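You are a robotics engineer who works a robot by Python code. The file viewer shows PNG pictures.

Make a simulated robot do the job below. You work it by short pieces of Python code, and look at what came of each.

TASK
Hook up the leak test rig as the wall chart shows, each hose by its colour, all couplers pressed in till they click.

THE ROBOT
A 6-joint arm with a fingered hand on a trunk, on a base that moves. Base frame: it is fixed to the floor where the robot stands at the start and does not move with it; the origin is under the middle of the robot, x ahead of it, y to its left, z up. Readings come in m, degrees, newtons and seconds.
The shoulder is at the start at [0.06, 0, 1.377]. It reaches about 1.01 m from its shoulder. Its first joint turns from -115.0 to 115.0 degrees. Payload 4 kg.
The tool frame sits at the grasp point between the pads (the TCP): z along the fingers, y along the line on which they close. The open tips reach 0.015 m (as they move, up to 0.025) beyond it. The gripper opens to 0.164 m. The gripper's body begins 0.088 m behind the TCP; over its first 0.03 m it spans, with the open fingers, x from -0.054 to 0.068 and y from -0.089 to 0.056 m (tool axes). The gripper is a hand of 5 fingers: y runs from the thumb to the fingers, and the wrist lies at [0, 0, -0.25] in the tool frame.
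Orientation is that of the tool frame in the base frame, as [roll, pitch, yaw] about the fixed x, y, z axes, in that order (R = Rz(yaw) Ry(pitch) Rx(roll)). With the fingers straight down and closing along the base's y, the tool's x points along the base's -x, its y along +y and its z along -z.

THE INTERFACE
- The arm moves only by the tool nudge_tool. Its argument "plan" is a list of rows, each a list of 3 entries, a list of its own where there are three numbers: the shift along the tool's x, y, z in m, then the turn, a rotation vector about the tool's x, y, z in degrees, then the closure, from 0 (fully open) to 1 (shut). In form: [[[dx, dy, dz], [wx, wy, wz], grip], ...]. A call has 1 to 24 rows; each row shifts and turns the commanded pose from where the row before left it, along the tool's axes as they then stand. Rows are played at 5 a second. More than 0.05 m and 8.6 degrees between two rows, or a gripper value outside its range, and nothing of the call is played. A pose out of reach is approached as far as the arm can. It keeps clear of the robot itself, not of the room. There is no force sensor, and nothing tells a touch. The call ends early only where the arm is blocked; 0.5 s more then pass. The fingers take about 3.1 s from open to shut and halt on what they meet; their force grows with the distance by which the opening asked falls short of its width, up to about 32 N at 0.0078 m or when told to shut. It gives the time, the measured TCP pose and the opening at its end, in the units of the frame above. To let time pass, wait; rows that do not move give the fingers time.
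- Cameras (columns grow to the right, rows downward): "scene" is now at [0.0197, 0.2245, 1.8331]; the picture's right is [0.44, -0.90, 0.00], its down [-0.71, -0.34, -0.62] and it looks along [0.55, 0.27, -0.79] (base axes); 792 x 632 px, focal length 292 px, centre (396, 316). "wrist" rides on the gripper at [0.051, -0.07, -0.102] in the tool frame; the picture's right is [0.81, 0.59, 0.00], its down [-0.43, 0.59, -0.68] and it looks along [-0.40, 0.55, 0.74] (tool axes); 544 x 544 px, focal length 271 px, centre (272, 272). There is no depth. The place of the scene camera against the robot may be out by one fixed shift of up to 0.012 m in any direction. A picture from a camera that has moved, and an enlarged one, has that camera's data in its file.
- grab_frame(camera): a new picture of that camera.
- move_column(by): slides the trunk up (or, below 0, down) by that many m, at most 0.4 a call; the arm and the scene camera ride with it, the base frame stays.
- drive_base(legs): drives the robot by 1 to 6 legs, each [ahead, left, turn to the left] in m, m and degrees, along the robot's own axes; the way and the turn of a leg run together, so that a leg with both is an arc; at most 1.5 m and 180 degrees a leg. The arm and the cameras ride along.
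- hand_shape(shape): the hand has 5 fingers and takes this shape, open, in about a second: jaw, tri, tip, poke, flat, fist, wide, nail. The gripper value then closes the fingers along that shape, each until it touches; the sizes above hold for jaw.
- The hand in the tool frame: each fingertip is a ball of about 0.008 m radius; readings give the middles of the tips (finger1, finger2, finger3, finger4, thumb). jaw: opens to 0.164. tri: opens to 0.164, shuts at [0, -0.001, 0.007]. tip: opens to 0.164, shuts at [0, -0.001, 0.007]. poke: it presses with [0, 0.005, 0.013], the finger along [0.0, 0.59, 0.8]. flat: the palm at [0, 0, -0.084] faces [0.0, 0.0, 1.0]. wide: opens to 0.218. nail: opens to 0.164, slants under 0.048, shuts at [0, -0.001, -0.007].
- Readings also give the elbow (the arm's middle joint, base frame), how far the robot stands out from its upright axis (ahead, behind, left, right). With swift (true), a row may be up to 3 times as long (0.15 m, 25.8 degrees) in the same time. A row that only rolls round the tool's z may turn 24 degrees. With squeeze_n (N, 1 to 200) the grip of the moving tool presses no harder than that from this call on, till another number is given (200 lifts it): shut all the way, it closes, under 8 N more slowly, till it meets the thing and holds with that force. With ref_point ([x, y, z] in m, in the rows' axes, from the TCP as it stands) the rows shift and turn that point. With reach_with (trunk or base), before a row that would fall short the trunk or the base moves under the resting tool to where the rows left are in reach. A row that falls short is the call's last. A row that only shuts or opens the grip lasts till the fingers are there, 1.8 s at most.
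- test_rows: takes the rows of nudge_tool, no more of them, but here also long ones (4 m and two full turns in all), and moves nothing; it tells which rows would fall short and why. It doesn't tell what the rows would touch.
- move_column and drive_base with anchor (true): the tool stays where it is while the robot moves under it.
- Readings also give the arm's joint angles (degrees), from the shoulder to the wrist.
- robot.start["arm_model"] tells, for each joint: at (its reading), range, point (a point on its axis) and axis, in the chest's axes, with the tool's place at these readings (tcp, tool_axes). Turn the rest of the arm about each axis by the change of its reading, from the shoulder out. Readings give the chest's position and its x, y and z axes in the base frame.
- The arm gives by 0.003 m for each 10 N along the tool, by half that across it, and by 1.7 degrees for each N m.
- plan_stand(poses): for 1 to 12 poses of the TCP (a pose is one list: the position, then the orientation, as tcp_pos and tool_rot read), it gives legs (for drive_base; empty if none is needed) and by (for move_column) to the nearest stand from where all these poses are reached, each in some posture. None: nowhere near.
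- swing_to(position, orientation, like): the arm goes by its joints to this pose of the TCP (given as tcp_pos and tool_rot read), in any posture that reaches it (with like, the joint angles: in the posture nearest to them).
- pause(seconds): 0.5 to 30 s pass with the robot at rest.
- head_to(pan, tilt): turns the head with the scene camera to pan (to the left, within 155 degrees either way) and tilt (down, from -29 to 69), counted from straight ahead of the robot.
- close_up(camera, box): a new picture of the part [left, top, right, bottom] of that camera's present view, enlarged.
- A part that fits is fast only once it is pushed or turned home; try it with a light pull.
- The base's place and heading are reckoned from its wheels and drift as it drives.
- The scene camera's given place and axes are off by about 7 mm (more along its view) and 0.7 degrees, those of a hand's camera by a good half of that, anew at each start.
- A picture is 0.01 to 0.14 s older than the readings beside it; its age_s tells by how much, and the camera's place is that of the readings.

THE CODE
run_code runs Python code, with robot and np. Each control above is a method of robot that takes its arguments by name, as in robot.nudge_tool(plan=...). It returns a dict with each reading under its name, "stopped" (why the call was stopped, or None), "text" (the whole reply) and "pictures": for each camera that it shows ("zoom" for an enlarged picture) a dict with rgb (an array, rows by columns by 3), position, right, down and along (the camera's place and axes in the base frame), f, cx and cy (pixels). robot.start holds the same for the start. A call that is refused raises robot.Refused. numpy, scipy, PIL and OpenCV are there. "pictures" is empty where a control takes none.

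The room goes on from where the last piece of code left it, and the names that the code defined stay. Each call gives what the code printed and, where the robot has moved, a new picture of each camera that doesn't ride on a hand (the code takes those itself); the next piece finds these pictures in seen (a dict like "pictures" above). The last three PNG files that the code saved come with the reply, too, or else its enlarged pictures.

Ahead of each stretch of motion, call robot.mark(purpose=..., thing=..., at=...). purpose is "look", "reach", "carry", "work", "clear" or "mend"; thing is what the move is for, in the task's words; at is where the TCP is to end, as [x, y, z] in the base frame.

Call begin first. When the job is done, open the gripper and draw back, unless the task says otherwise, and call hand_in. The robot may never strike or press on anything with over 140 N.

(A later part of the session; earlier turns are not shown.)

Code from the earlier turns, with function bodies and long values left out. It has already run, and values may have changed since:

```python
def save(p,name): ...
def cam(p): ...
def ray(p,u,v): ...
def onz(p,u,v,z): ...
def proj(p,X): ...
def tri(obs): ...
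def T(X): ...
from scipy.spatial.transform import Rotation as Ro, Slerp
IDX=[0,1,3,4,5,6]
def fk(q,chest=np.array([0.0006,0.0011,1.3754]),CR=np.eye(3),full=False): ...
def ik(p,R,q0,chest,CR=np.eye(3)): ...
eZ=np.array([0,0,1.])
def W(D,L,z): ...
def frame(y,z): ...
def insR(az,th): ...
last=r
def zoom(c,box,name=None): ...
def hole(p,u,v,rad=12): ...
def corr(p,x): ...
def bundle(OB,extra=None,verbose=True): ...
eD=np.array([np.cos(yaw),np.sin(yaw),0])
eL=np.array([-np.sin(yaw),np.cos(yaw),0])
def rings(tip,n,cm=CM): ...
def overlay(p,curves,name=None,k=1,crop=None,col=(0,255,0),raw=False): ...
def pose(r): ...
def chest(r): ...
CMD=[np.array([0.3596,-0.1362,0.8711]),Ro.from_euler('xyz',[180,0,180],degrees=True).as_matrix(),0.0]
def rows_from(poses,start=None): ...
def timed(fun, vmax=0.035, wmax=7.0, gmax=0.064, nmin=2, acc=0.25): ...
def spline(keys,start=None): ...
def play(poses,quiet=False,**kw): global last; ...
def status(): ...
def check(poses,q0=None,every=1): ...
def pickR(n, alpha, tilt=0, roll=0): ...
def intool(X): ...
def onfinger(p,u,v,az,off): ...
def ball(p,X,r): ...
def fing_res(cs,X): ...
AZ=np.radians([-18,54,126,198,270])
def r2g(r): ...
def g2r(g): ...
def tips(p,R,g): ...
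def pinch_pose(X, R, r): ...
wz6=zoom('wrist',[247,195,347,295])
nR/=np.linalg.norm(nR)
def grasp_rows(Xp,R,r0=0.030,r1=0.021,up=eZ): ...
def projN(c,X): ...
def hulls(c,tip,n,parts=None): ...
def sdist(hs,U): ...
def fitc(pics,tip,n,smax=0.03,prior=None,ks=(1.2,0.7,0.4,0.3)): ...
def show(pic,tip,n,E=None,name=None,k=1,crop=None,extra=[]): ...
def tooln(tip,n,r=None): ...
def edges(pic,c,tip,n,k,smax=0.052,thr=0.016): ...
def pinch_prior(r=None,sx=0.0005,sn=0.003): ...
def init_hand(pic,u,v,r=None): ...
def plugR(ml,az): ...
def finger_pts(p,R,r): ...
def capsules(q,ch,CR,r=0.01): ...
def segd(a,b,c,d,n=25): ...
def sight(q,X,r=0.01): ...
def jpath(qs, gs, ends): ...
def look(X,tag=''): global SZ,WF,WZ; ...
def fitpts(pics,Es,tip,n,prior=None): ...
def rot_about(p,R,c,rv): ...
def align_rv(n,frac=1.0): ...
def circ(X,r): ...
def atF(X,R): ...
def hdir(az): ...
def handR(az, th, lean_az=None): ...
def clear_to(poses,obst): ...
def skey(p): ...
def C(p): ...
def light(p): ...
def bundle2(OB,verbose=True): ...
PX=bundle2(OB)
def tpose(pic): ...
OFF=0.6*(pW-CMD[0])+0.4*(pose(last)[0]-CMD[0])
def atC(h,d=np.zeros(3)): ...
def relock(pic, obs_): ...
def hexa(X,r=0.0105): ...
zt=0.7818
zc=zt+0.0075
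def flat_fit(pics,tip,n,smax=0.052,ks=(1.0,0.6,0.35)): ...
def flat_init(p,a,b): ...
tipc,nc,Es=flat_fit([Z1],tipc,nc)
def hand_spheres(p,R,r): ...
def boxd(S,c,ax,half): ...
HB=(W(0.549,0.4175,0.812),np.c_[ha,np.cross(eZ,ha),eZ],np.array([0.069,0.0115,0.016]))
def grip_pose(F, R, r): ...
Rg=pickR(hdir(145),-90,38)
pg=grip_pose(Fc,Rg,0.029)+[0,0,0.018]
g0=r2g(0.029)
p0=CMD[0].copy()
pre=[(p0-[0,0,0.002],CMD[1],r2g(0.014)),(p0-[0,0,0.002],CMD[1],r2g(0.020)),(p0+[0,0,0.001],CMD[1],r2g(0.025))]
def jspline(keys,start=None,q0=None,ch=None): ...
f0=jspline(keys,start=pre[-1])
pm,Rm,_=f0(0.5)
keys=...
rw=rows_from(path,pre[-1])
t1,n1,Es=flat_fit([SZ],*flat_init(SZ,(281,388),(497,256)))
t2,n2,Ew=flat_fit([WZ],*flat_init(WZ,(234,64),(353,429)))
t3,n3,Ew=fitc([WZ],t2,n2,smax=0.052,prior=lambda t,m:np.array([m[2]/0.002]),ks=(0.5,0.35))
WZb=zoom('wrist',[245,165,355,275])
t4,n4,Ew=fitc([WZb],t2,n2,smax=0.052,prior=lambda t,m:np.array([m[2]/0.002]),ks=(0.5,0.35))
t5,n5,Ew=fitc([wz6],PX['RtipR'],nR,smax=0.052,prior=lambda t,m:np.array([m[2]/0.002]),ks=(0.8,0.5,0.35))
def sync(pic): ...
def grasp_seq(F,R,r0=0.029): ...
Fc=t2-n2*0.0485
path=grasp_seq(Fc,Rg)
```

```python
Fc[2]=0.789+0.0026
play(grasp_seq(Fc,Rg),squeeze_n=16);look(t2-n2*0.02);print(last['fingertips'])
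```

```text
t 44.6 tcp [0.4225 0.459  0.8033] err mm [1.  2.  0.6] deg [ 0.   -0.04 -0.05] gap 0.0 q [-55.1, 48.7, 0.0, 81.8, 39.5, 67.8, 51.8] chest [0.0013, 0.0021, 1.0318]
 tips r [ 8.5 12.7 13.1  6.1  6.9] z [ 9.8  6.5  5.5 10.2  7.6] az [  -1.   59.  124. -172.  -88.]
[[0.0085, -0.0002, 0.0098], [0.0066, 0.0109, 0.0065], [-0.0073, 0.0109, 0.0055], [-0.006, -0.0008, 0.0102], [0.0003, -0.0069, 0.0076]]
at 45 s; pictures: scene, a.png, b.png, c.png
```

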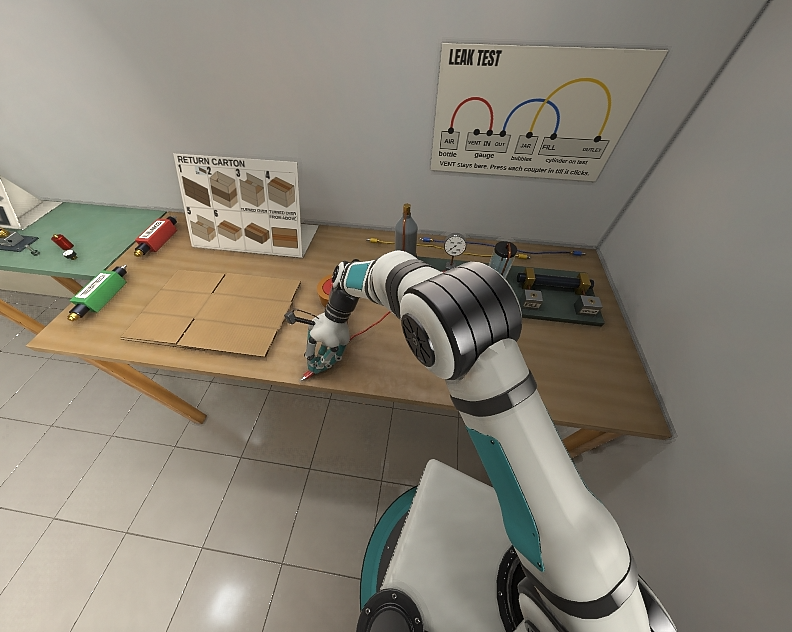

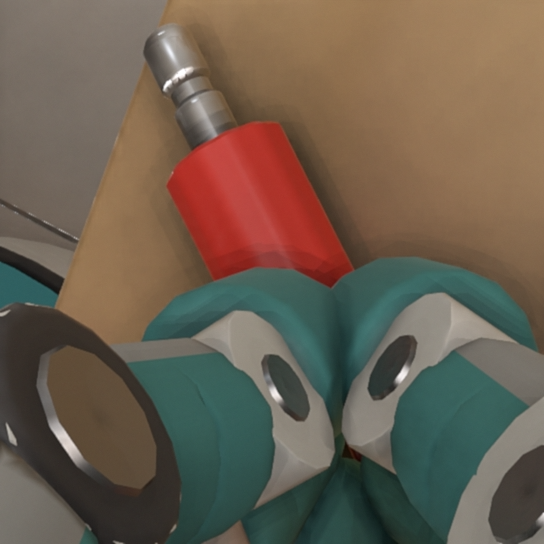

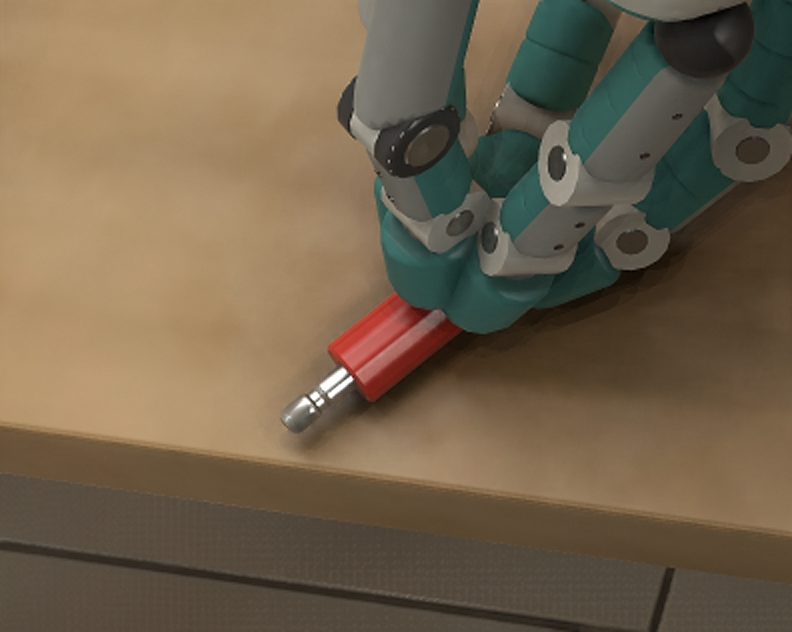

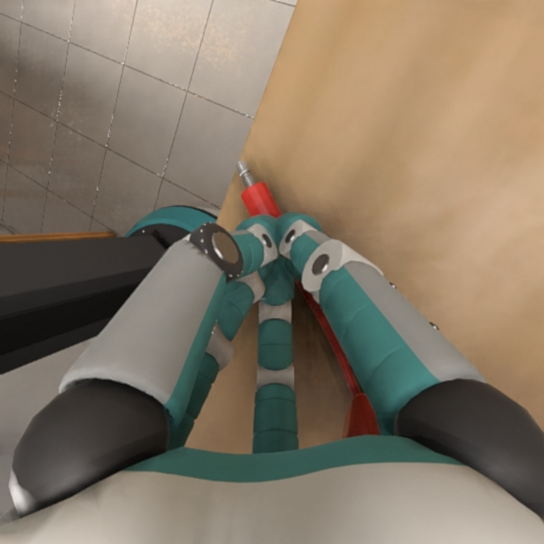

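```python
t2,n2,Ew=fitc([WZ],*flat_init(WZ,(164,35),(300,330)),smax=0.034,prior=lambda t,m:np.array([m[2]/0.03,(t[2]-0.789)/0.002]),ks=(1.2,0.7,0.4,0.3));print(T(t2),T(n2))
def rel(tip,n,pic):
    p,R=tpose(pic);t=R.T@(tip-p);m=R.T@n;print('tip in tool',np.round(t*1000,1),'theta',round(np.degrees(np.arctan2(-m[1],m[2])),1),'side',round(np.degrees(np.arcsin(m[0])),1))
    ex=np.array([1.,0,0])-m*m[0];ex/=np.linalg.norm(ex);up=np.cross(m,ex);up*=-np.sign(up[2])
    for i,f in enumerate(last['fingertips']): d=np.array(f)-t;print('  finger',i+1,'behind tip %.1f lateral %.1f toward palm %.1f dist %.1f'%(-d@m*1000,d@ex*1000,d@up*1000,np.hypot(d@ex,d@up)*1000))
    return t,m
tl,ml=rel(t2,n2,WZ);show(WZ,t2,n2,Ew[0],'a.png',2,(100,0,450,400))
```

```text
len 0.038
[0.3796 0.494  0.7899] [-0.8178  0.5749 -0.0263]
tip in tool [  3.  -34.7  44.7] theta 50.5 side 0.3
  finger 1 behind tip 48.8 lateral 5.7 toward palm 5.0 dist 7.6
  finger 2 behind tip 59.5 lateral 3.9 toward palm 0.5 dist 3.9
  finger 3 behind tip 60.2 lateral -10.0 toward palm 1.2 dist 10.1
  finger 4 behind tip 48.2 lateral -8.8 toward palm 5.0 dist 10.1
  finger 5 behind tip 45.1 lateral -2.5 toward palm 10.9 dist 11.2
at 45 s; pictures: a.png
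```

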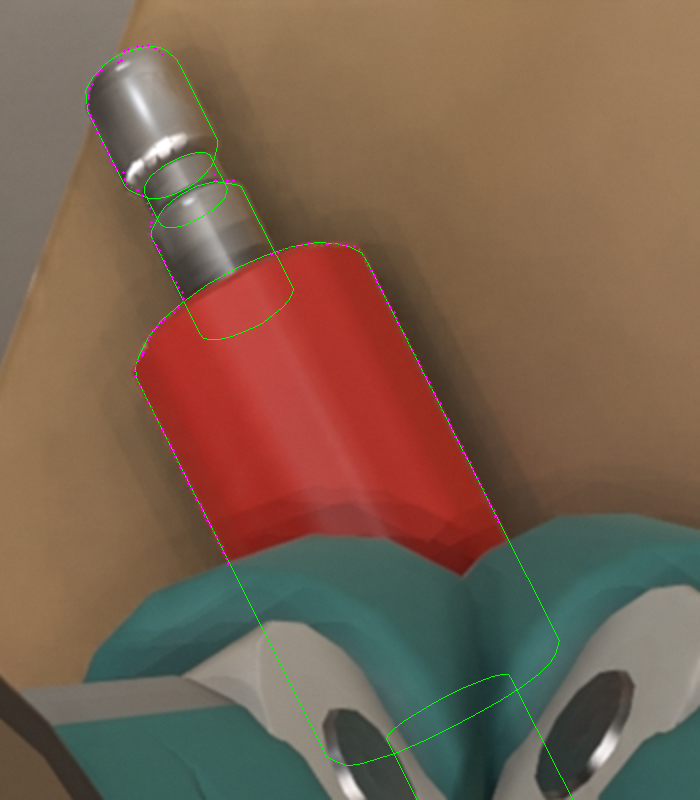

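```python
ml0=np.array([0.0,-np.sin(np.radians(51)),np.cos(np.radians(51))])
tl0=tl.copy()
for az in (62,70,78):
    Ri=plugR(ml0,az);ph=PX['AIR']+[0,0,0.015]-Ri@tl0
    qh,e=ik(ph,Ri,[-25,35,0,95,70,50,-118],*chest(last));print(az,np.round(qh),round(e,2),'sight',round(sight(qh,PX['AIR']+[0,0,0.015]),3),round(sight(qh,PX['AIR']),3))
Ri=plugR(ml0,68);ph=PX['AIR']+[0,0,0.016]-Ri@tl0
k1=(CMD[0]+W(0.004,-0.004,0.045),CMD[1],1.0)
f0=jspline([(ph,Ri,1.0,[-25,35,0,95,70,50,-118])],start=k1);pm,Rm,_=f0(0.55);pm2,Rm2,_=f0(0.85)
keys=[k1,(np.r_[pm[:2],0.905],Rm,1.0,f0.q(.55)),(np.r_[pm2[:2],0.918],Rm2,1.0,f0.q(.85)),(ph,Ri,1.0,f0.q(1))]
path=timed(jspline(keys),vmax=0.03,wmax=8.2);check(path,every=3)
print(len(path),[T(p+R@tl0).round(3).tolist() for p,R,g in path[::3]]);print([round(boxd(hand_spheres(p,R,0.01),*HB)*1000) for p,R,g in path])
```

```text
62 [ -28.   35.    0.   95.   75.   39. -108.] 0.0 sight 0.002 0.006
70 [ -26.   38.    0.   90.   69.   47. -109.] 0.0 sight 0.007 0.014
78 [ -25.   42.    0.   83.   64.   54. -109.] 0.0 sight 0.011 0.019
0 [0.4216 0.4566 0.8089] [-55.  48.  82.  39.  68.  52.] 0.0 1.0
3 [0.4487 0.449  0.8692] [-52.  42.  82.  40.  70.  45.] 0.0 1.0
6 [0.4979 0.4336 0.8871] [-48.  40.  84.  45.  66.  18.] 0.0 1.0
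9 [0.5465 0.4109 0.8975] [-43.  39.  86.  51.  61. -11.] 0.0 1.0
12 [0.5975 0.3782 0.9079] [-38.  38.  87.  56.  57. -40.] 0.0 1.0
15 [0.6491 0.3342 0.9176] [-33.  37.  89.  62.  52. -69.] 0.0 1.0
18 [0.6957 0.2802 0.9154] [ -28.   37.   91.   68.   46. -100.] 0.0 1.0
20 [0.7071 0.2643 0.9135] [ -27.   37.   91.   70.   45. -108.] 0.0 1.0
21 [[0.378, 0.491, 0.795], [0.405, 0.482, 0.855], [0.452, 0.462, 0.87], [0.502, 0.435, 0.871], [0.561, 0.399, 0.87], [0.627, 0.353, 0.869], [0.692, 0.295, 0.861]]
[11, 18, 26, 25, 27, 31, 36, 40, 45, 49, 53, 60, 70, 82, 96, 111, 126, 144, 161, 172, 176]
at 45 s; pictures: none, as the robot has not moved
```

```python
robot.mark(purpose='carry',thing='red hose coupler to AIR',at=[float(x) for x in ph])
play(path);look(PX['AIR']+[0,0,0.02]);print(last['fingertips'])
```

```text
t 49.3 tcp [0.7079 0.2632 0.9103] err mm [ 0.8 -1.1 -3.2] deg [-0.1   0.02  0.24] gap 0.0 q [-26.6, 36.9, 0.0, 91.6, 70.7, 44.6, -108.8] chest [0.0025, 0.0022, 1.0319]
 tips r [ 8.8 10.5 12.3  3.3  5. ] z [7.8 4.1 5.5 9.5 6.7] az [  4.  66. 116. 175. -89.]
[[0.0088, 0.0006, 0.0078], [0.0043, 0.0096, 0.0041], [-0.0053, 0.0111, 0.0055], [-0.0033, 0.0003, 0.0095], [0.0001, -0.005, 0.0067]]
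at 49 s; pictures: scene, a.png, b.png, c.png
```

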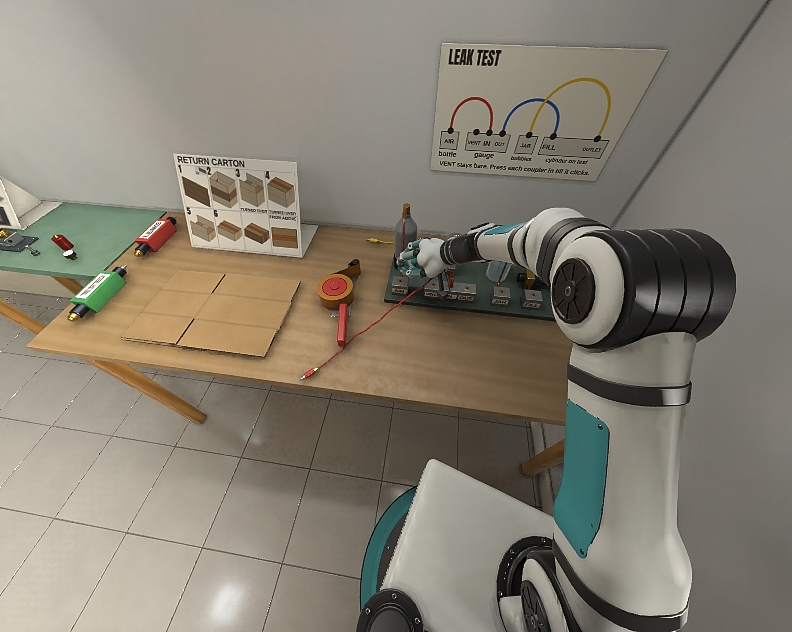

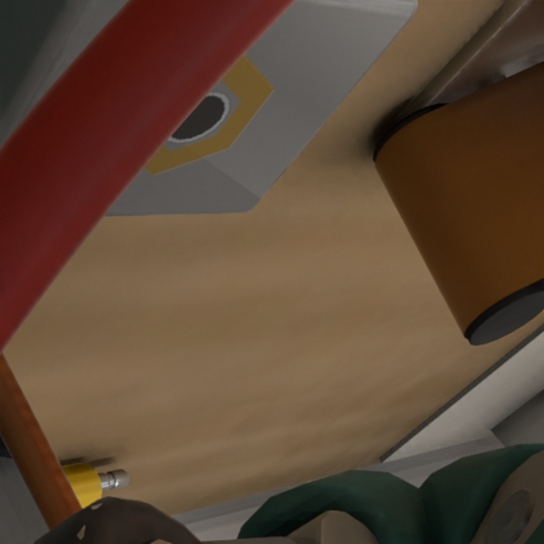

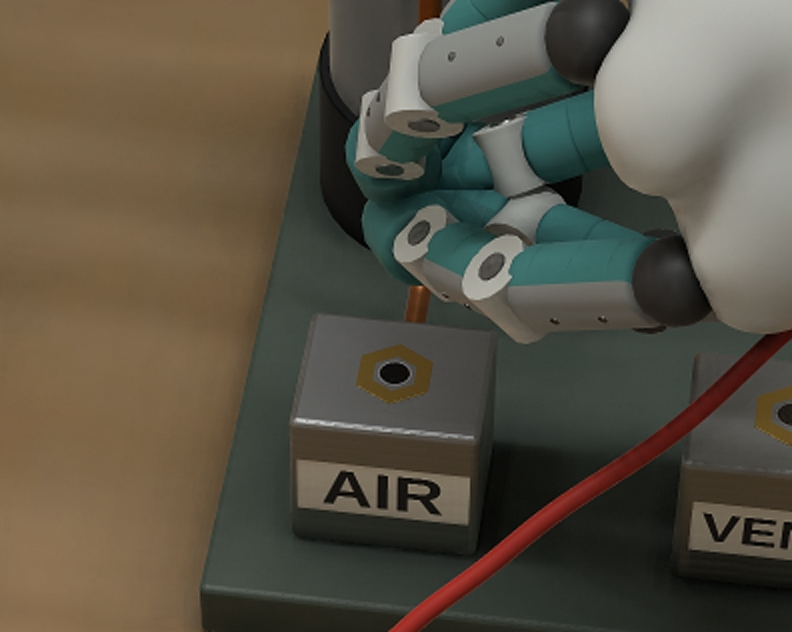

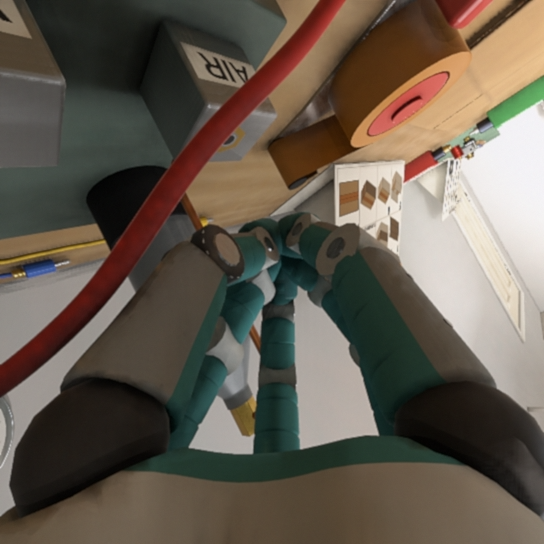

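```python
Z1=zoom('scene',[283,345,349,397.6],'a.png')
t0,n0=W(0.3763,0.4905,zc),hdir(145)
tipc,nc,Es=flat_fit([Z1],t0,n0,ks=(2.5,1.5,0.8,0.4));print(T(tipc),T(nc),np.degrees(np.arctan2(nc@eL,nc@eD)));show(Z1,tipc,nc,Es[0],'a.png',1)
def sleeve_pose(F,R,r):  # F: where the middle of tips 2,3 is when they first touch the sleeve (r=0.0264)
    pf=F-R@np.array([0,0.809*0.0264,0.007]);return pf+eZ*max(0,r-0.0264)*0.809*max(0,-(R[:,1]@eZ))
Fc=tipc+W(0.002,0.002,0)-nc*0.038;Fc[2]=zc+0.0025
for tilt in (42,45):
    for dy in (-4,0,4):
        R=pickR(Ro.from_euler('z',dy,degrees=True).apply(nc),-90,tilt);Ss=[hand_spheres(sleeve_pose(Fc,R,r),R,r) for r in (0.035,0.0264,0.014)]
        q,e=ik(sleeve_pose(Fc,R,0.011),R,[-50,30,0,100,50,60,40],*chest(last))
        print(tilt,dy,'handle',[round(boxd(S,*HB)*1000) for S in Ss],'table',[round(((S[:,2]-S[:,3]).min()-zt)*1000,1) for S in Ss],np.round(q[IDX]),round(e,1))
```

```text
[0.3788 0.4909 0.7893] [-0.7519  0.6592 -0.0021] 138.75781293311027
42 -4 handle [17, 16, 16] table [np.float64(1.5), np.float64(1.5), np.float64(6.9)] [-56.  45.  90.  49.  62.  54.] 0.0
42 0 handle [21, 20, 20] table [np.float64(1.5), np.float64(1.5), np.float64(6.9)] [-56.  46.  87.  47.  64.  53.] 0.0
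42 4 handle [25, 24, 24] table [np.float64(1.5), np.float64(1.5), np.float64(6.9)] [-56.  48.  84.  45.  67.  51.] 0.0
45 -4 handle [14, 12, 13] table [np.float64(1.5), np.float64(0.8), np.float64(6.3)] [-55.  46.  89.  52.  64.  51.] 0.0
45 0 handle [18, 16, 16] table [np.float64(1.5), np.float64(0.8), np.float64(6.3)] [-55.  48.  86.  49.  67.  50.] 0.0
45 4 handle [22, 20, 20] table [np.float64(1.5), np.float64(0.8), np.float64(6.3)] [-55.  49.  83.  47.  69.  50.] 0.0
at 49 s; pictures: a.png
```

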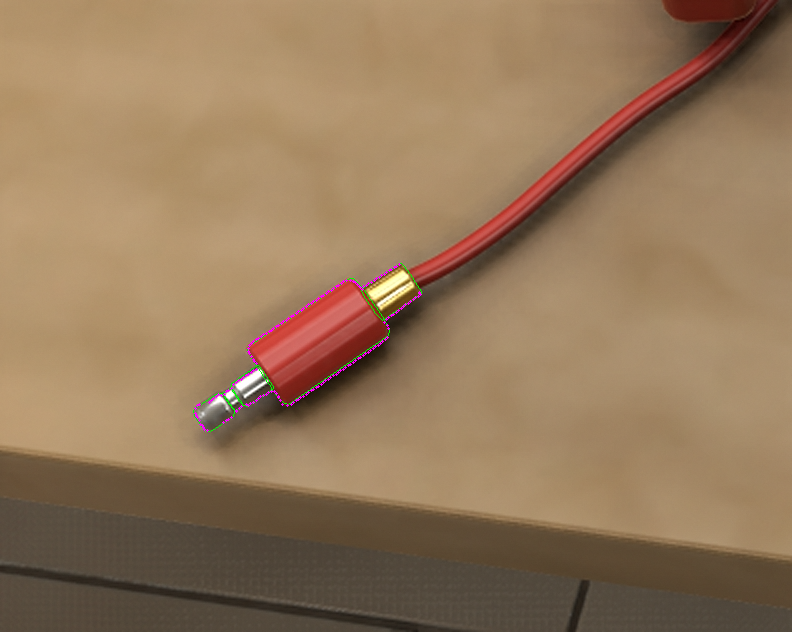

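```python
sync(WF)
Rg=pickR(nc,-90,43);g0=r2g(0.036);pg=sleeve_pose(Fc,Rg,0.036)+[0,0,0.018]
k2=(pg+[0,0,0.05]+W(0.02,-0.02,0),pickR(nc,-90,43,-6),g0,[-52,40,0,85,45,65,50])
f0=jspline([k2]);pm,Rm,_=f0(0.2);pm2,Rm2,_=f0(0.55)
keys=[(np.r_[pm[:2],0.925],Rm,0.93,f0.q(.2)),(np.r_[pm2[:2],0.915],Rm2,0.78,f0.q(.55)),k2,(pg,Rg,g0)]
path=timed(jspline(keys),vmax=0.036,wmax=8.2);check(path,every=4);print(len(path),min(boxd(hand_spheres(p,R,g2r(g)),*HB) for p,R,g in path))
robot.mark(purpose='mend',thing='red hose, free coupler: grip it again',at=[float(x) for x in sleeve_pose(Fc,Rg,0.02)])
play(path);look(tipc-nc*0.026)
```

```text
sync shift mm [ 0.3  0.3 -3. ] cam-vs-reading [-0.4  1.4  0.2] [ 0.32  0.1  -0.22]
0 [0.7045 0.2687 0.9121] [ -27.   37.   92.   71.   45. -107.] 0.0 1.0
4 [0.6494 0.3304 0.9244] [-33.  35.  91.  64.  50. -71.] 0.0 0.92
8 [0.5811 0.3856 0.9179] [-39.  36.  91.  59.  56. -33.] 0.0 0.81
12 [0.5135 0.4218 0.909 ] [-45.  36.  91.  54.  61.   4.] 0.0 0.73
16 [0.4471 0.4438 0.8948] [-50.  37.  91.  49.  66.  39.] 0.0 0.67
20 [0.4012 0.475  0.8348] [-56.  44.  87.  47.  67.  54.] 0.0 0.66
21 0.02942746521913454
t 53.9 tcp [0.4002 0.4736 0.8365] err mm [-1.  -1.4  1.7] deg [-0.2  -0.01  0.13] gap 0.0553 q [-55.6, 43.7, 0.0, 87.6, 47.0, 66.6, 53.7] chest [0.001, 0.0036, 1.032]
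 tips r [35.7 36.4 35.3 35.7 36.3] z [6.7 6.  7.1 6.9 7.2] az [ -18.   54.  125. -162.  -91.]
at 54 s; pictures: scene, a.png, b.png, c.png
```

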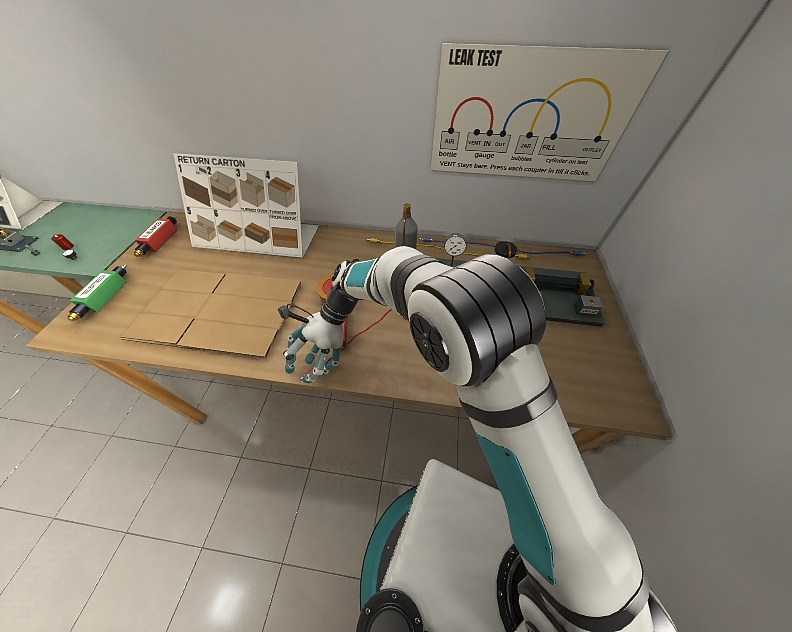

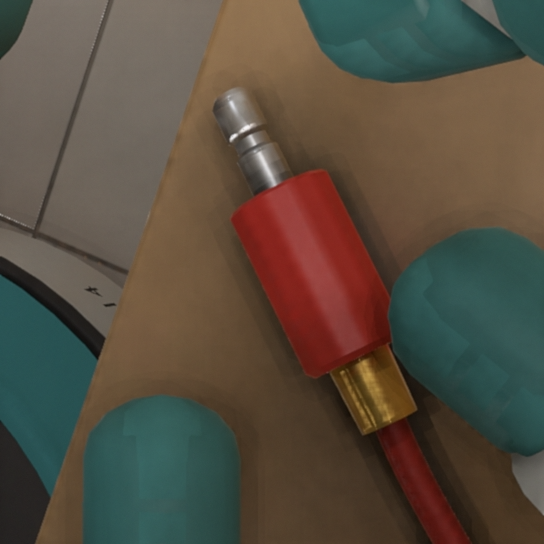

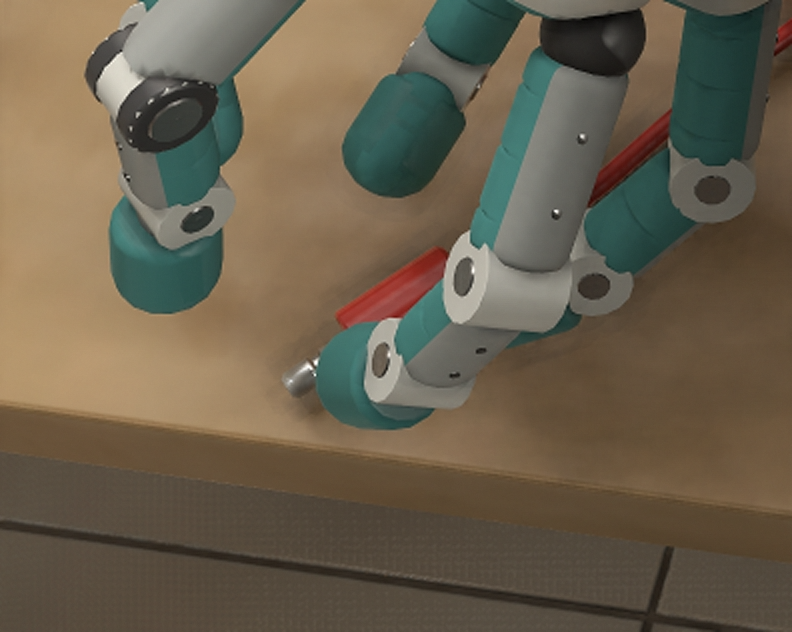

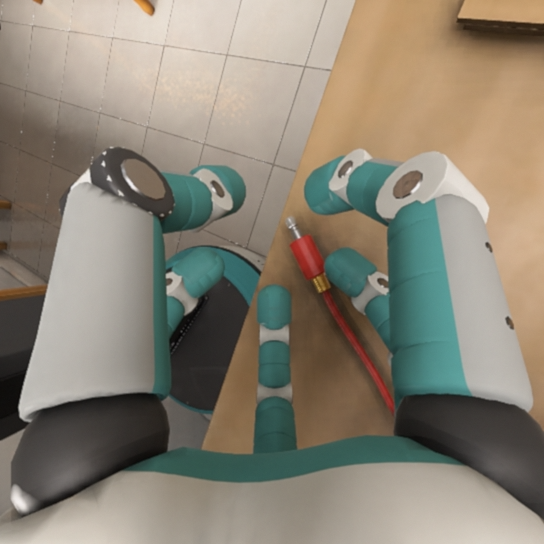

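```python
def table_fit(pic,a,b):
    t,n,E=flat_fit([pic],*flat_init(pic,a,b))
    t,n,E=fitc([pic],t,n,smax=0.052,prior=lambda t,m:np.array([m[2]/0.002,(t[2]-zc)/0.001]),ks=(0.4,0.3));print('coupler',T(t),T(n),len(E[0]));return t,n,E
def sleeve_seq(F,R,r0=0.036):
    seq=timed(spline([(sleeve_pose(F,R,r0)+[0,0,0.0003],R,r2g(r0))]),vmax=0.011)
    for r in (0.033,0.030,0.027,0.024): seq.append((sleeve_pose(F,R,r),R,r2g(r)))
    seq.append((sleeve_pose(F,R,0.02),R,1.0));return seq
sync(WZ);t2,n2,E=table_fit(WZ,(229,97),(390,424))
if abs(t2[2]-zc)<0.002:
    Fc=t2-n2*0.038;Fc[2]=t2[2]+0.0025;Rg=pickR(n2,-90,43)
    play(sleeve_seq(Fc,Rg),squeeze_n=16);print(last['fingertips'])
    G1=zoom('wrist',[210,150,330,270],'g.png')
    robot.mark(purpose='carry',thing='red hose coupler to AIR',at=[float(x) for x in ph])
    play(timed(spline([(CMD[0]+W(0.004,-0.006,0.022),CMD[1],1.0)]),vmax=0.01));print(last['fingertips'])
    look(CMD[0]+n2*0.01-[0,0,0.012]);save(G1,'c.png')
```

```text
sync shift mm [-0.5 -0.2  0.9] cam-vs-reading [ 0.5  1.2 -0.8] [-0.21 -0.07 -0.  ]
len 0.0512
coupler [0.3829 0.4949 0.7891] [-0.7498  0.6617 -0.0026] 237
t 58.2 tcp [0.4035 0.4778 0.8118] err mm [0.2 0.9 0.5] deg [-0.2  -0.14 -0.  ] gap 0.0 q [-55.7, 46.9, 0.0, 86.1, 47.6, 65.5, 52.3] chest [0.001, 0.0035, 1.032]
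 tips r [ 8.1 24.4  5.5 10.7  7.1] z [11.1  5.9 10.  10.   8.2] az [   6.   54.  116. -166.  -93.]
[[0.008, 0.0009, 0.0111], [0.0145, 0.0196, 0.0059], [-0.0024, 0.005, 0.01], [-0.0104, -0.0026, 0.01], [-0.0004, -0.0071, 0.0082]]
t 59.7 tcp [0.4076 0.4713 0.834 ] err mm [0.3 0.4 0.7] deg [-0.2  -0.07 -0.07] gap 0.0 q [-55.0, 44.5, 0.0, 86.7, 46.7, 67.0, 53.3] chest [0.0011, 0.0035, 1.032]
 tips r [ 7.7 15.4  6.6  9.6  5.2] z [10.   2.7  9.4  7.7  6.6] az [   7.   51.  106. -171.  -86.]
[[0.0076, 0.001, 0.01], [0.0097, 0.0119, 0.0027], [-0.0018, 0.0064, 0.0094], [-0.0095, -0.0015, 0.0077], [0.0004, -0.0052, 0.0066]]
at 60 s; pictures: scene, a.png, b.png, c.png
```

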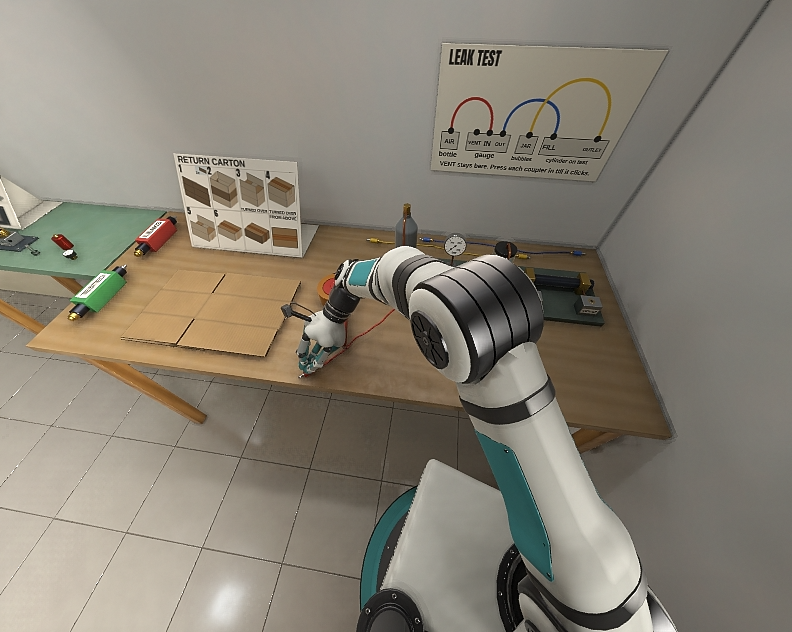

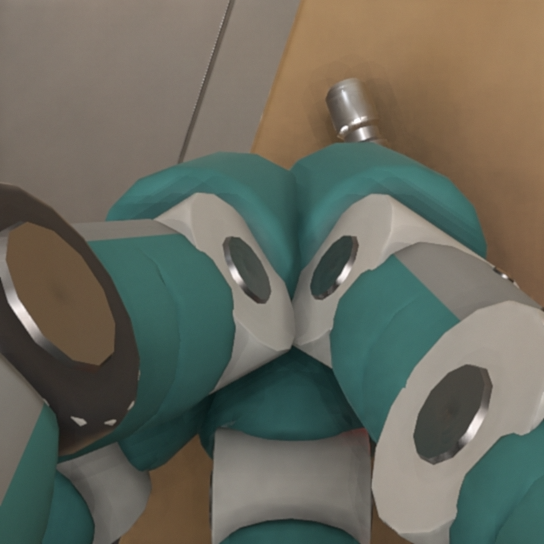

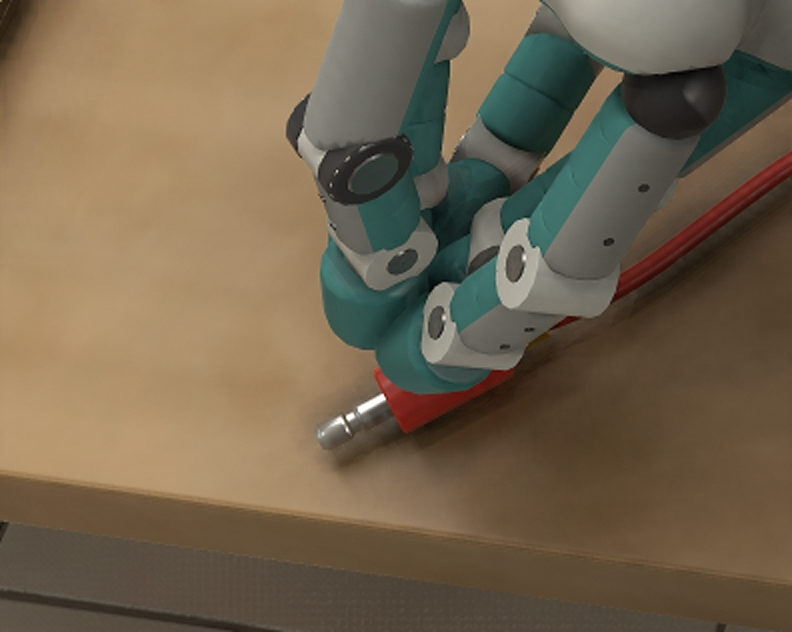

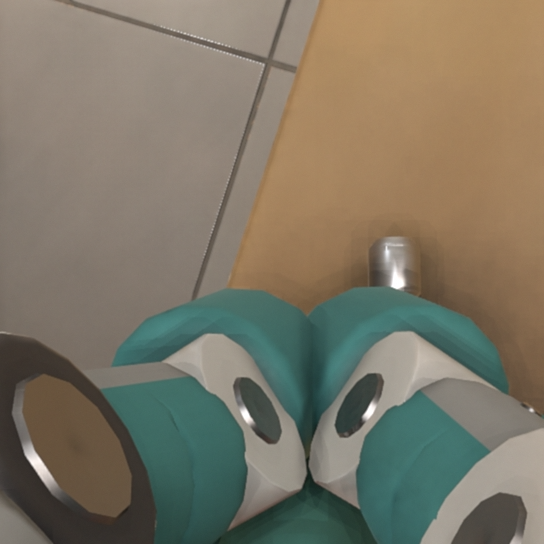

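```python
sync(WZ)
A=onz(C(SZ),323,441,zc);B=onz(C(SZ),394,412,zc);n0=(A-B)/np.linalg.norm(A-B)
tipc,nc,Es=flat_fit([SZ],A,n0,smax=0.032,ks=(1.5,0.8,0.4));print(T(tipc),T(nc),np.degrees(np.arctan2(nc@eL,nc@eD)));show(SZ,tipc,nc,Es[0],'a.png',2,(280,280,620,480))
Xw=onz(C(WZ),345,88,zc);print('wrist tip',T(Xw))
def fix_pose(F,R,r): return F-R@np.array([0.0008,0.809*r-0.0008*np.clip((0.019-r)/0.0045,0,1),0.007])
Fc=Xw-nc*0.0498;Fc[2]=zc+0.0028
Rg=pickR(nc,-90,38)
for r in (0.030,0.02,0.0145):
    S=hand_spheres(fix_pose(Fc,Rg,r),Rg,r);print(r,'handle',round(boxd(S,*HB)*1000),'table',round(((S[:,2]-S[:,3]).min()-zt)*1000,1))
print(T(CMD[0]),T(fix_pose(Fc,Rg,0.03)))
```

```text
sync shift mm [ 0.3  0.5 -0.1] cam-vs-reading [-0.   0.2 -0.9] [-0.16 -0.02  0.07]
[0.3847 0.4978 0.7893] [-5.452e-01  8.383e-01 -3.000e-04] 123.03587742419506
wrist tip [0.3883 0.5004 0.7893]
0.03 handle 4 table 1.8
0.02 handle -1 table 1.8
0.0145 handle -4 table 1.3
[0.4076 0.4714 0.8331] [0.4067 0.4706 0.8126]
at 60 s; pictures: a.png
```

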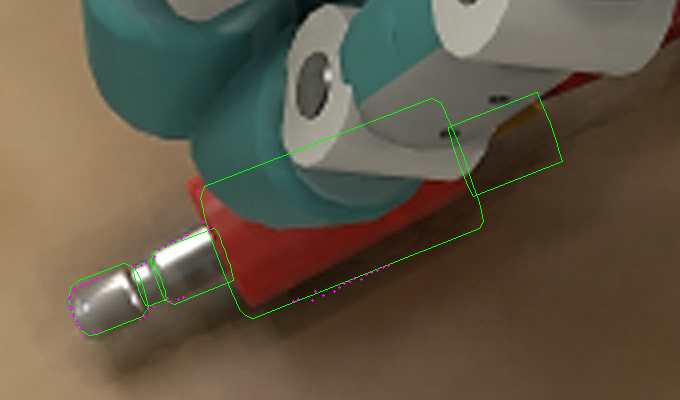

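```python
nc=hdir(131);Fc=Xw-nc*0.0498;Fc[2]=zc+0.0028
Rg=pickR(hdir(139),-90,38)
robot.mark(purpose='mend',thing='red hose, free coupler: grip it again',at=[float(x) for x in fix_pose(Fc,Rg,0.0145)])
play(timed(spline([(fix_pose(Fc,Rg,0.030)+[0,0,0.018],Rg,r2g(0.030))]),vmax=0.011));look(Xw-nc*0.026)
```

```text
t 61.6 tcp [0.4095 0.4709 0.8319] err mm [ 0.2 -1.   1.3] deg [ 0.2   0.04 -0.12] gap 0.0359 q [-56.3, 43.6, 0.0, 86.7, 42.7, 64.4, 56.2] chest [0.001, 0.0036, 1.032]
 tips r [24.8 25.3 25.9 24.8 26.2] z [6.4 7.3 6.4 5.8 6.1] az [ -17.   54.  128. -161.  -89.]
at 62 s; pictures: scene, a.png, b.png, c.png
```

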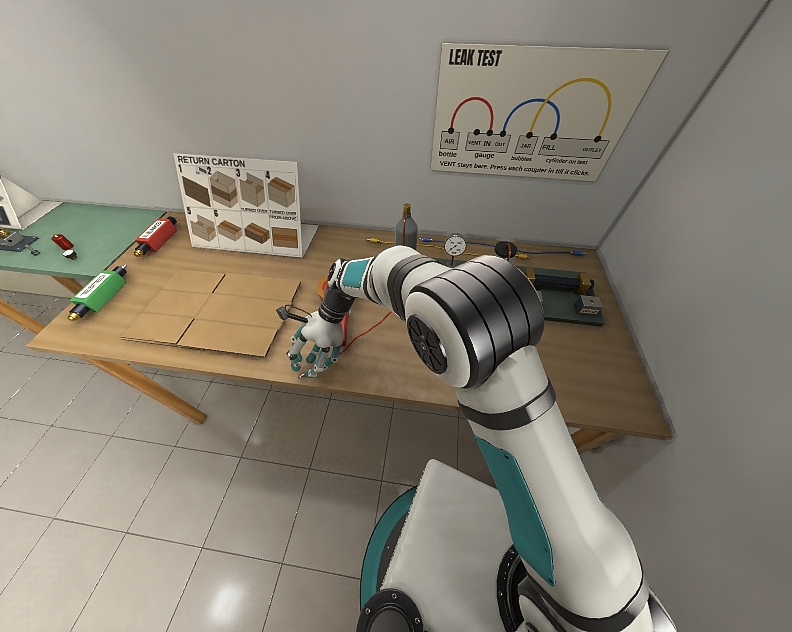

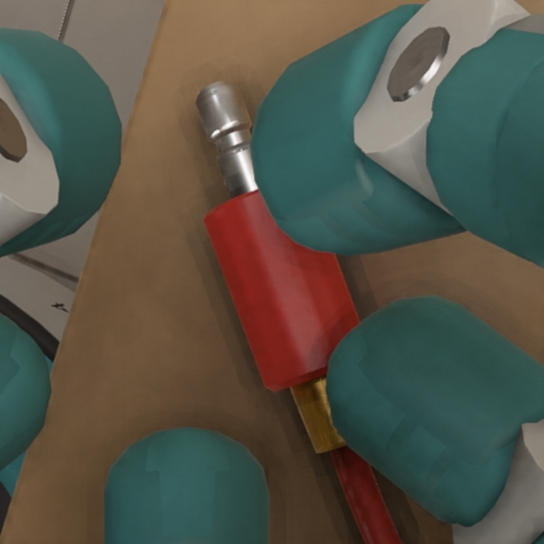

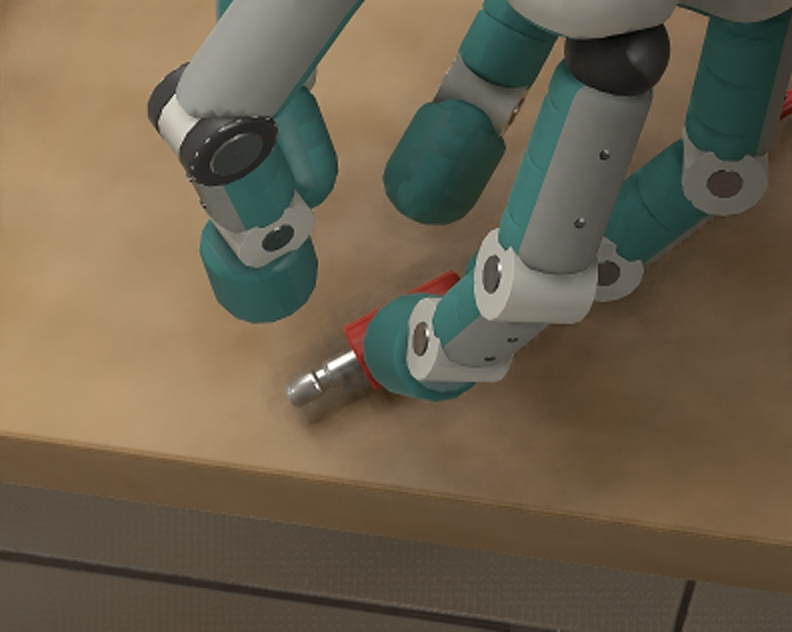

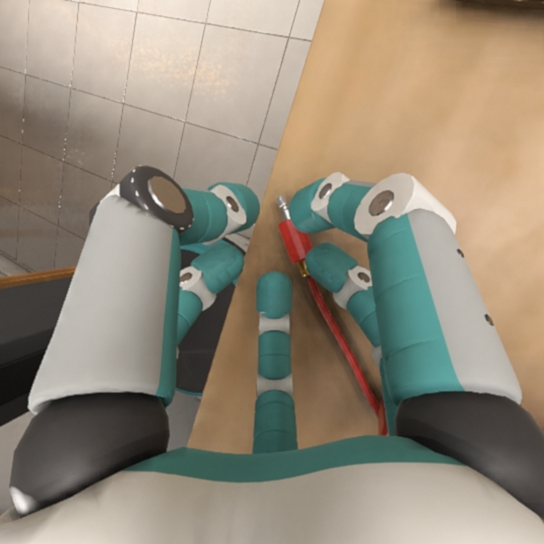

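```python
sync(WZ);t2,n2,E=table_fit(WZ,(213,92),(340,446));print(np.degrees(np.arctan2(n2@eL,n2@eD)));show(WZ,t2,n2,E[0],'a.png',2,(150,50,420,480))
Fc=t2-n2*0.0495;Fc[2]=zc+0.0026
for dy in (0,4,8):
    R=pickR(Ro.from_euler('z',dy,degrees=True).apply(n2),-90,38)
    print(dy,[round(boxd(hand_spheres(fix_pose(Fc,R,r),R,r),*HB)*1000) for r in (0.030,0.02,0.0145)])
```

```text
sync shift mm [ 1.6  0.5 -1.2] cam-vs-reading [ 1.4  1.5 -2.6] [0.15 0.18 0.08]
len 0.0508
coupler [0.3887 0.5012 0.7886] [-0.664   0.7478 -0.0032] 173
131.60340710265186
0 [15, 8, 4]
4 [18, 12, 7]
8 [22, 15, 11]
at 62 s; pictures: a.png
```

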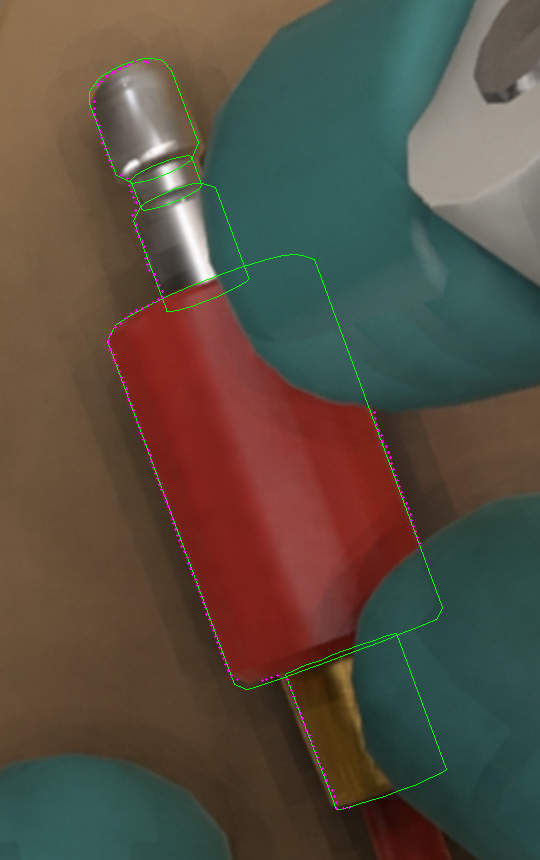

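```python
def pen_seq(F,R,r0=0.030,r1=0.0145):
    seq=timed(spline([(fix_pose(F,R,r0)+[0,0,0.0005],R,r2g(r0))]),vmax=0.011)
    rs=np.linspace(r0,r1,8)
    for i in range(1,8): seq.append((fix_pose(F,R,(rs[i]+rs[i-1])/2 if i>0 else rs[i]),R,r2g(rs[i])))
    seq+=[(fix_pose(F,R,r1),R,r2g(r1))]*2;return seq
Fc[2]=t2[2]+0.0028;Rg=pickR(Ro.from_euler('z',3,degrees=True).apply(n2),-90,38)
play(pen_seq(Fc,Rg),squeeze_n=200);print(last['fingertips']);look(t2-n2*0.022)
```

```text
t 64.9 tcp [0.4154 0.4656 0.8066] err mm [-2.6 -1.1  3. ] deg [ 0.1   0.04 -0.11] gap 0.0134 q [-55.3, 44.5, 0.0, 89.0, 45.1, 60.3, 55.8] chest [0.001, 0.0035, 1.032]
 tips r [14.9 14.5 14.9 14.1 15.3] z [6.3 6.8 7.  7.4 7.2] az [ -20.   53.  127. -162.  -90.]
[[0.014, -0.0052, 0.0063], [0.0087, 0.0116, 0.0068], [-0.0089, 0.012, 0.007], [-0.0134, -0.0043, 0.0074], [0.0, -0.0153, 0.0072]]
at 65 s; pictures: scene, a.png, b.png, c.png
```

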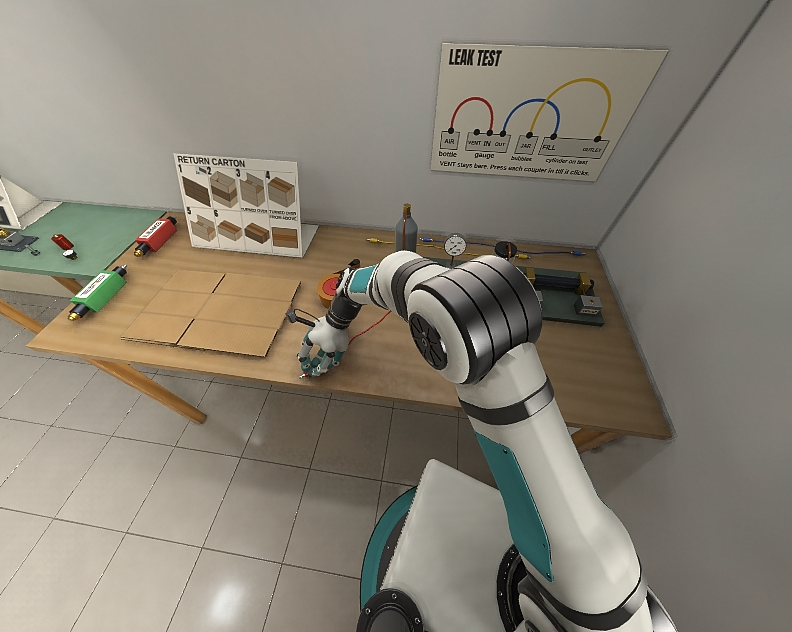

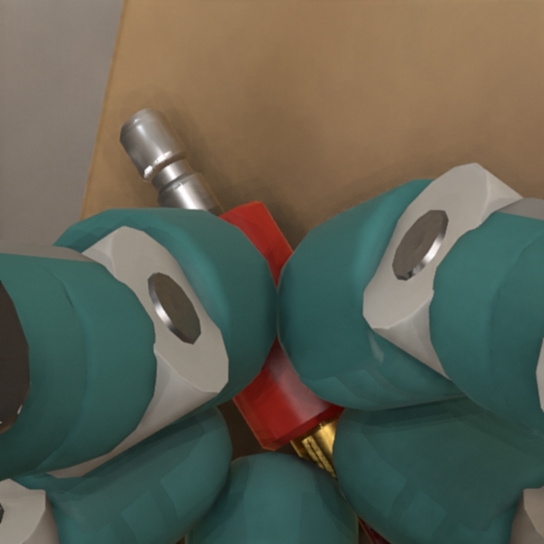

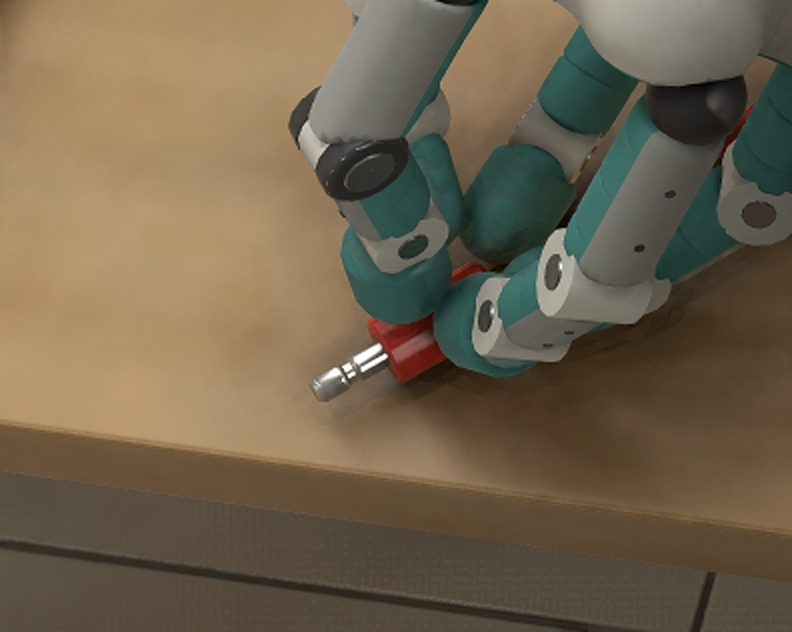

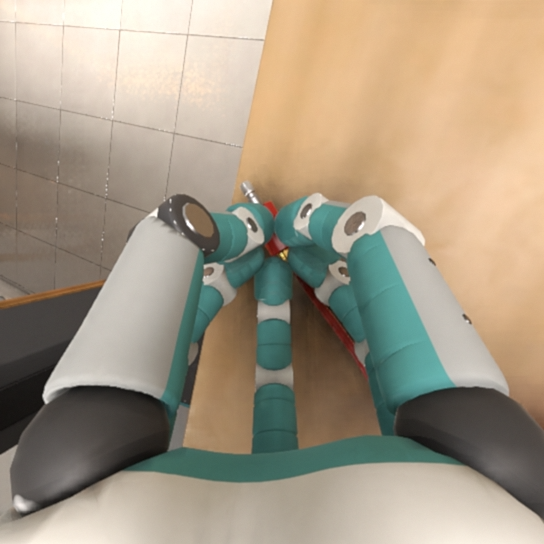

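```python
Ew=[(121,135),(130,116),(147,108),(160,115),(183,150),(143,177),(130,157),(162,203),(195,175),(217,207),(235,208),(258,200),(268,210),(290,247),(235,404),(250,428),(268,449),(310,432),(340,414),(291,443),(300,457)]
t3,n3=fitpts([WZ],[Ew],t2+[0,0,0.005],n2+[0,0,0.15]);print(T(t3),T(n3));tl,ml=rel(t3,n3,WZ)
t3,n3,E=fitc([WZ],t3,n3,smax=0.046,ks=(0.4,0.3));print(T(t3),T(n3));tl,ml=rel(t3,n3,WZ)
p,R=tpose(WZ);print('tips z above table',[round(((p+R@np.array(f))[2]-zt)*1000,1) for f in last['fingertips']],'rear edge z',round(((t3-n3*0.0414)[2]-0.0075*np.sqrt(1-n3[2]**2)-zt)*1000,1))
show(WZ,t3,n3,E[0],'a.png',2,None,extra=[ball(WZ,p+R@np.array([0.0147*np.cos(a),0.0147*np.sin(a),0.007]),0.008) for a in AZ])
show(SZ,t3,n3,None,'b.png',3,(280,130,660,430),extra=[ball(SZ,p+R@np.array([0.0147*np.cos(a),0.0147*np.sin(a),0.007]),0.008) for a in AZ])
```

```text
rms mm 0.24
[0.3838 0.4978 0.7926] [-0.7347  0.6764  0.0517]
tip in tool [ -0.2 -26.8  38.7] theta 54.8 side -2.7
  finger 1 behind tip 37.0 lateral 12.4 toward palm 14.0 dist 18.7
  finger 2 behind tip 50.2 lateral 6.5 toward palm 3.9 dist 7.5
  finger 3 behind tip 49.5 lateral -11.1 toward palm 3.5 dist 11.7
  finger 4 behind tip 35.8 lateral -15.0 toward palm 12.6 dist 19.5
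  finger 5 behind tip 27.6 lateral -1.2 toward palm 19.1 dist 19.1
[0.3837 0.4979 0.7925] [-0.7292  0.6801  0.0758]
tip in tool [ -0.2 -26.8  38.8] theta 56.1 side -2.4
  finger 1 behind tip 36.6 lateral 12.7 toward palm 14.9 dist 19.6
  finger 2 behind tip 50.1 lateral 6.8 toward palm 5.2 dist 8.6
  finger 3 behind tip 49.6 lateral -10.8 toward palm 4.8 dist 11.8
  finger 4 behind tip 35.6 lateral -14.7 toward palm 13.5 dist 20.0
  finger 5 behind tip 27.2 lateral -0.9 toward palm 19.8 dist 19.8
tips z above table [np.float64(22.9), np.float64(12.1), np.float64(11.7), np.float64(21.5), np.float64(28.4)] rear edge z 0.1
at 65 s; pictures: a.png, b.png
```

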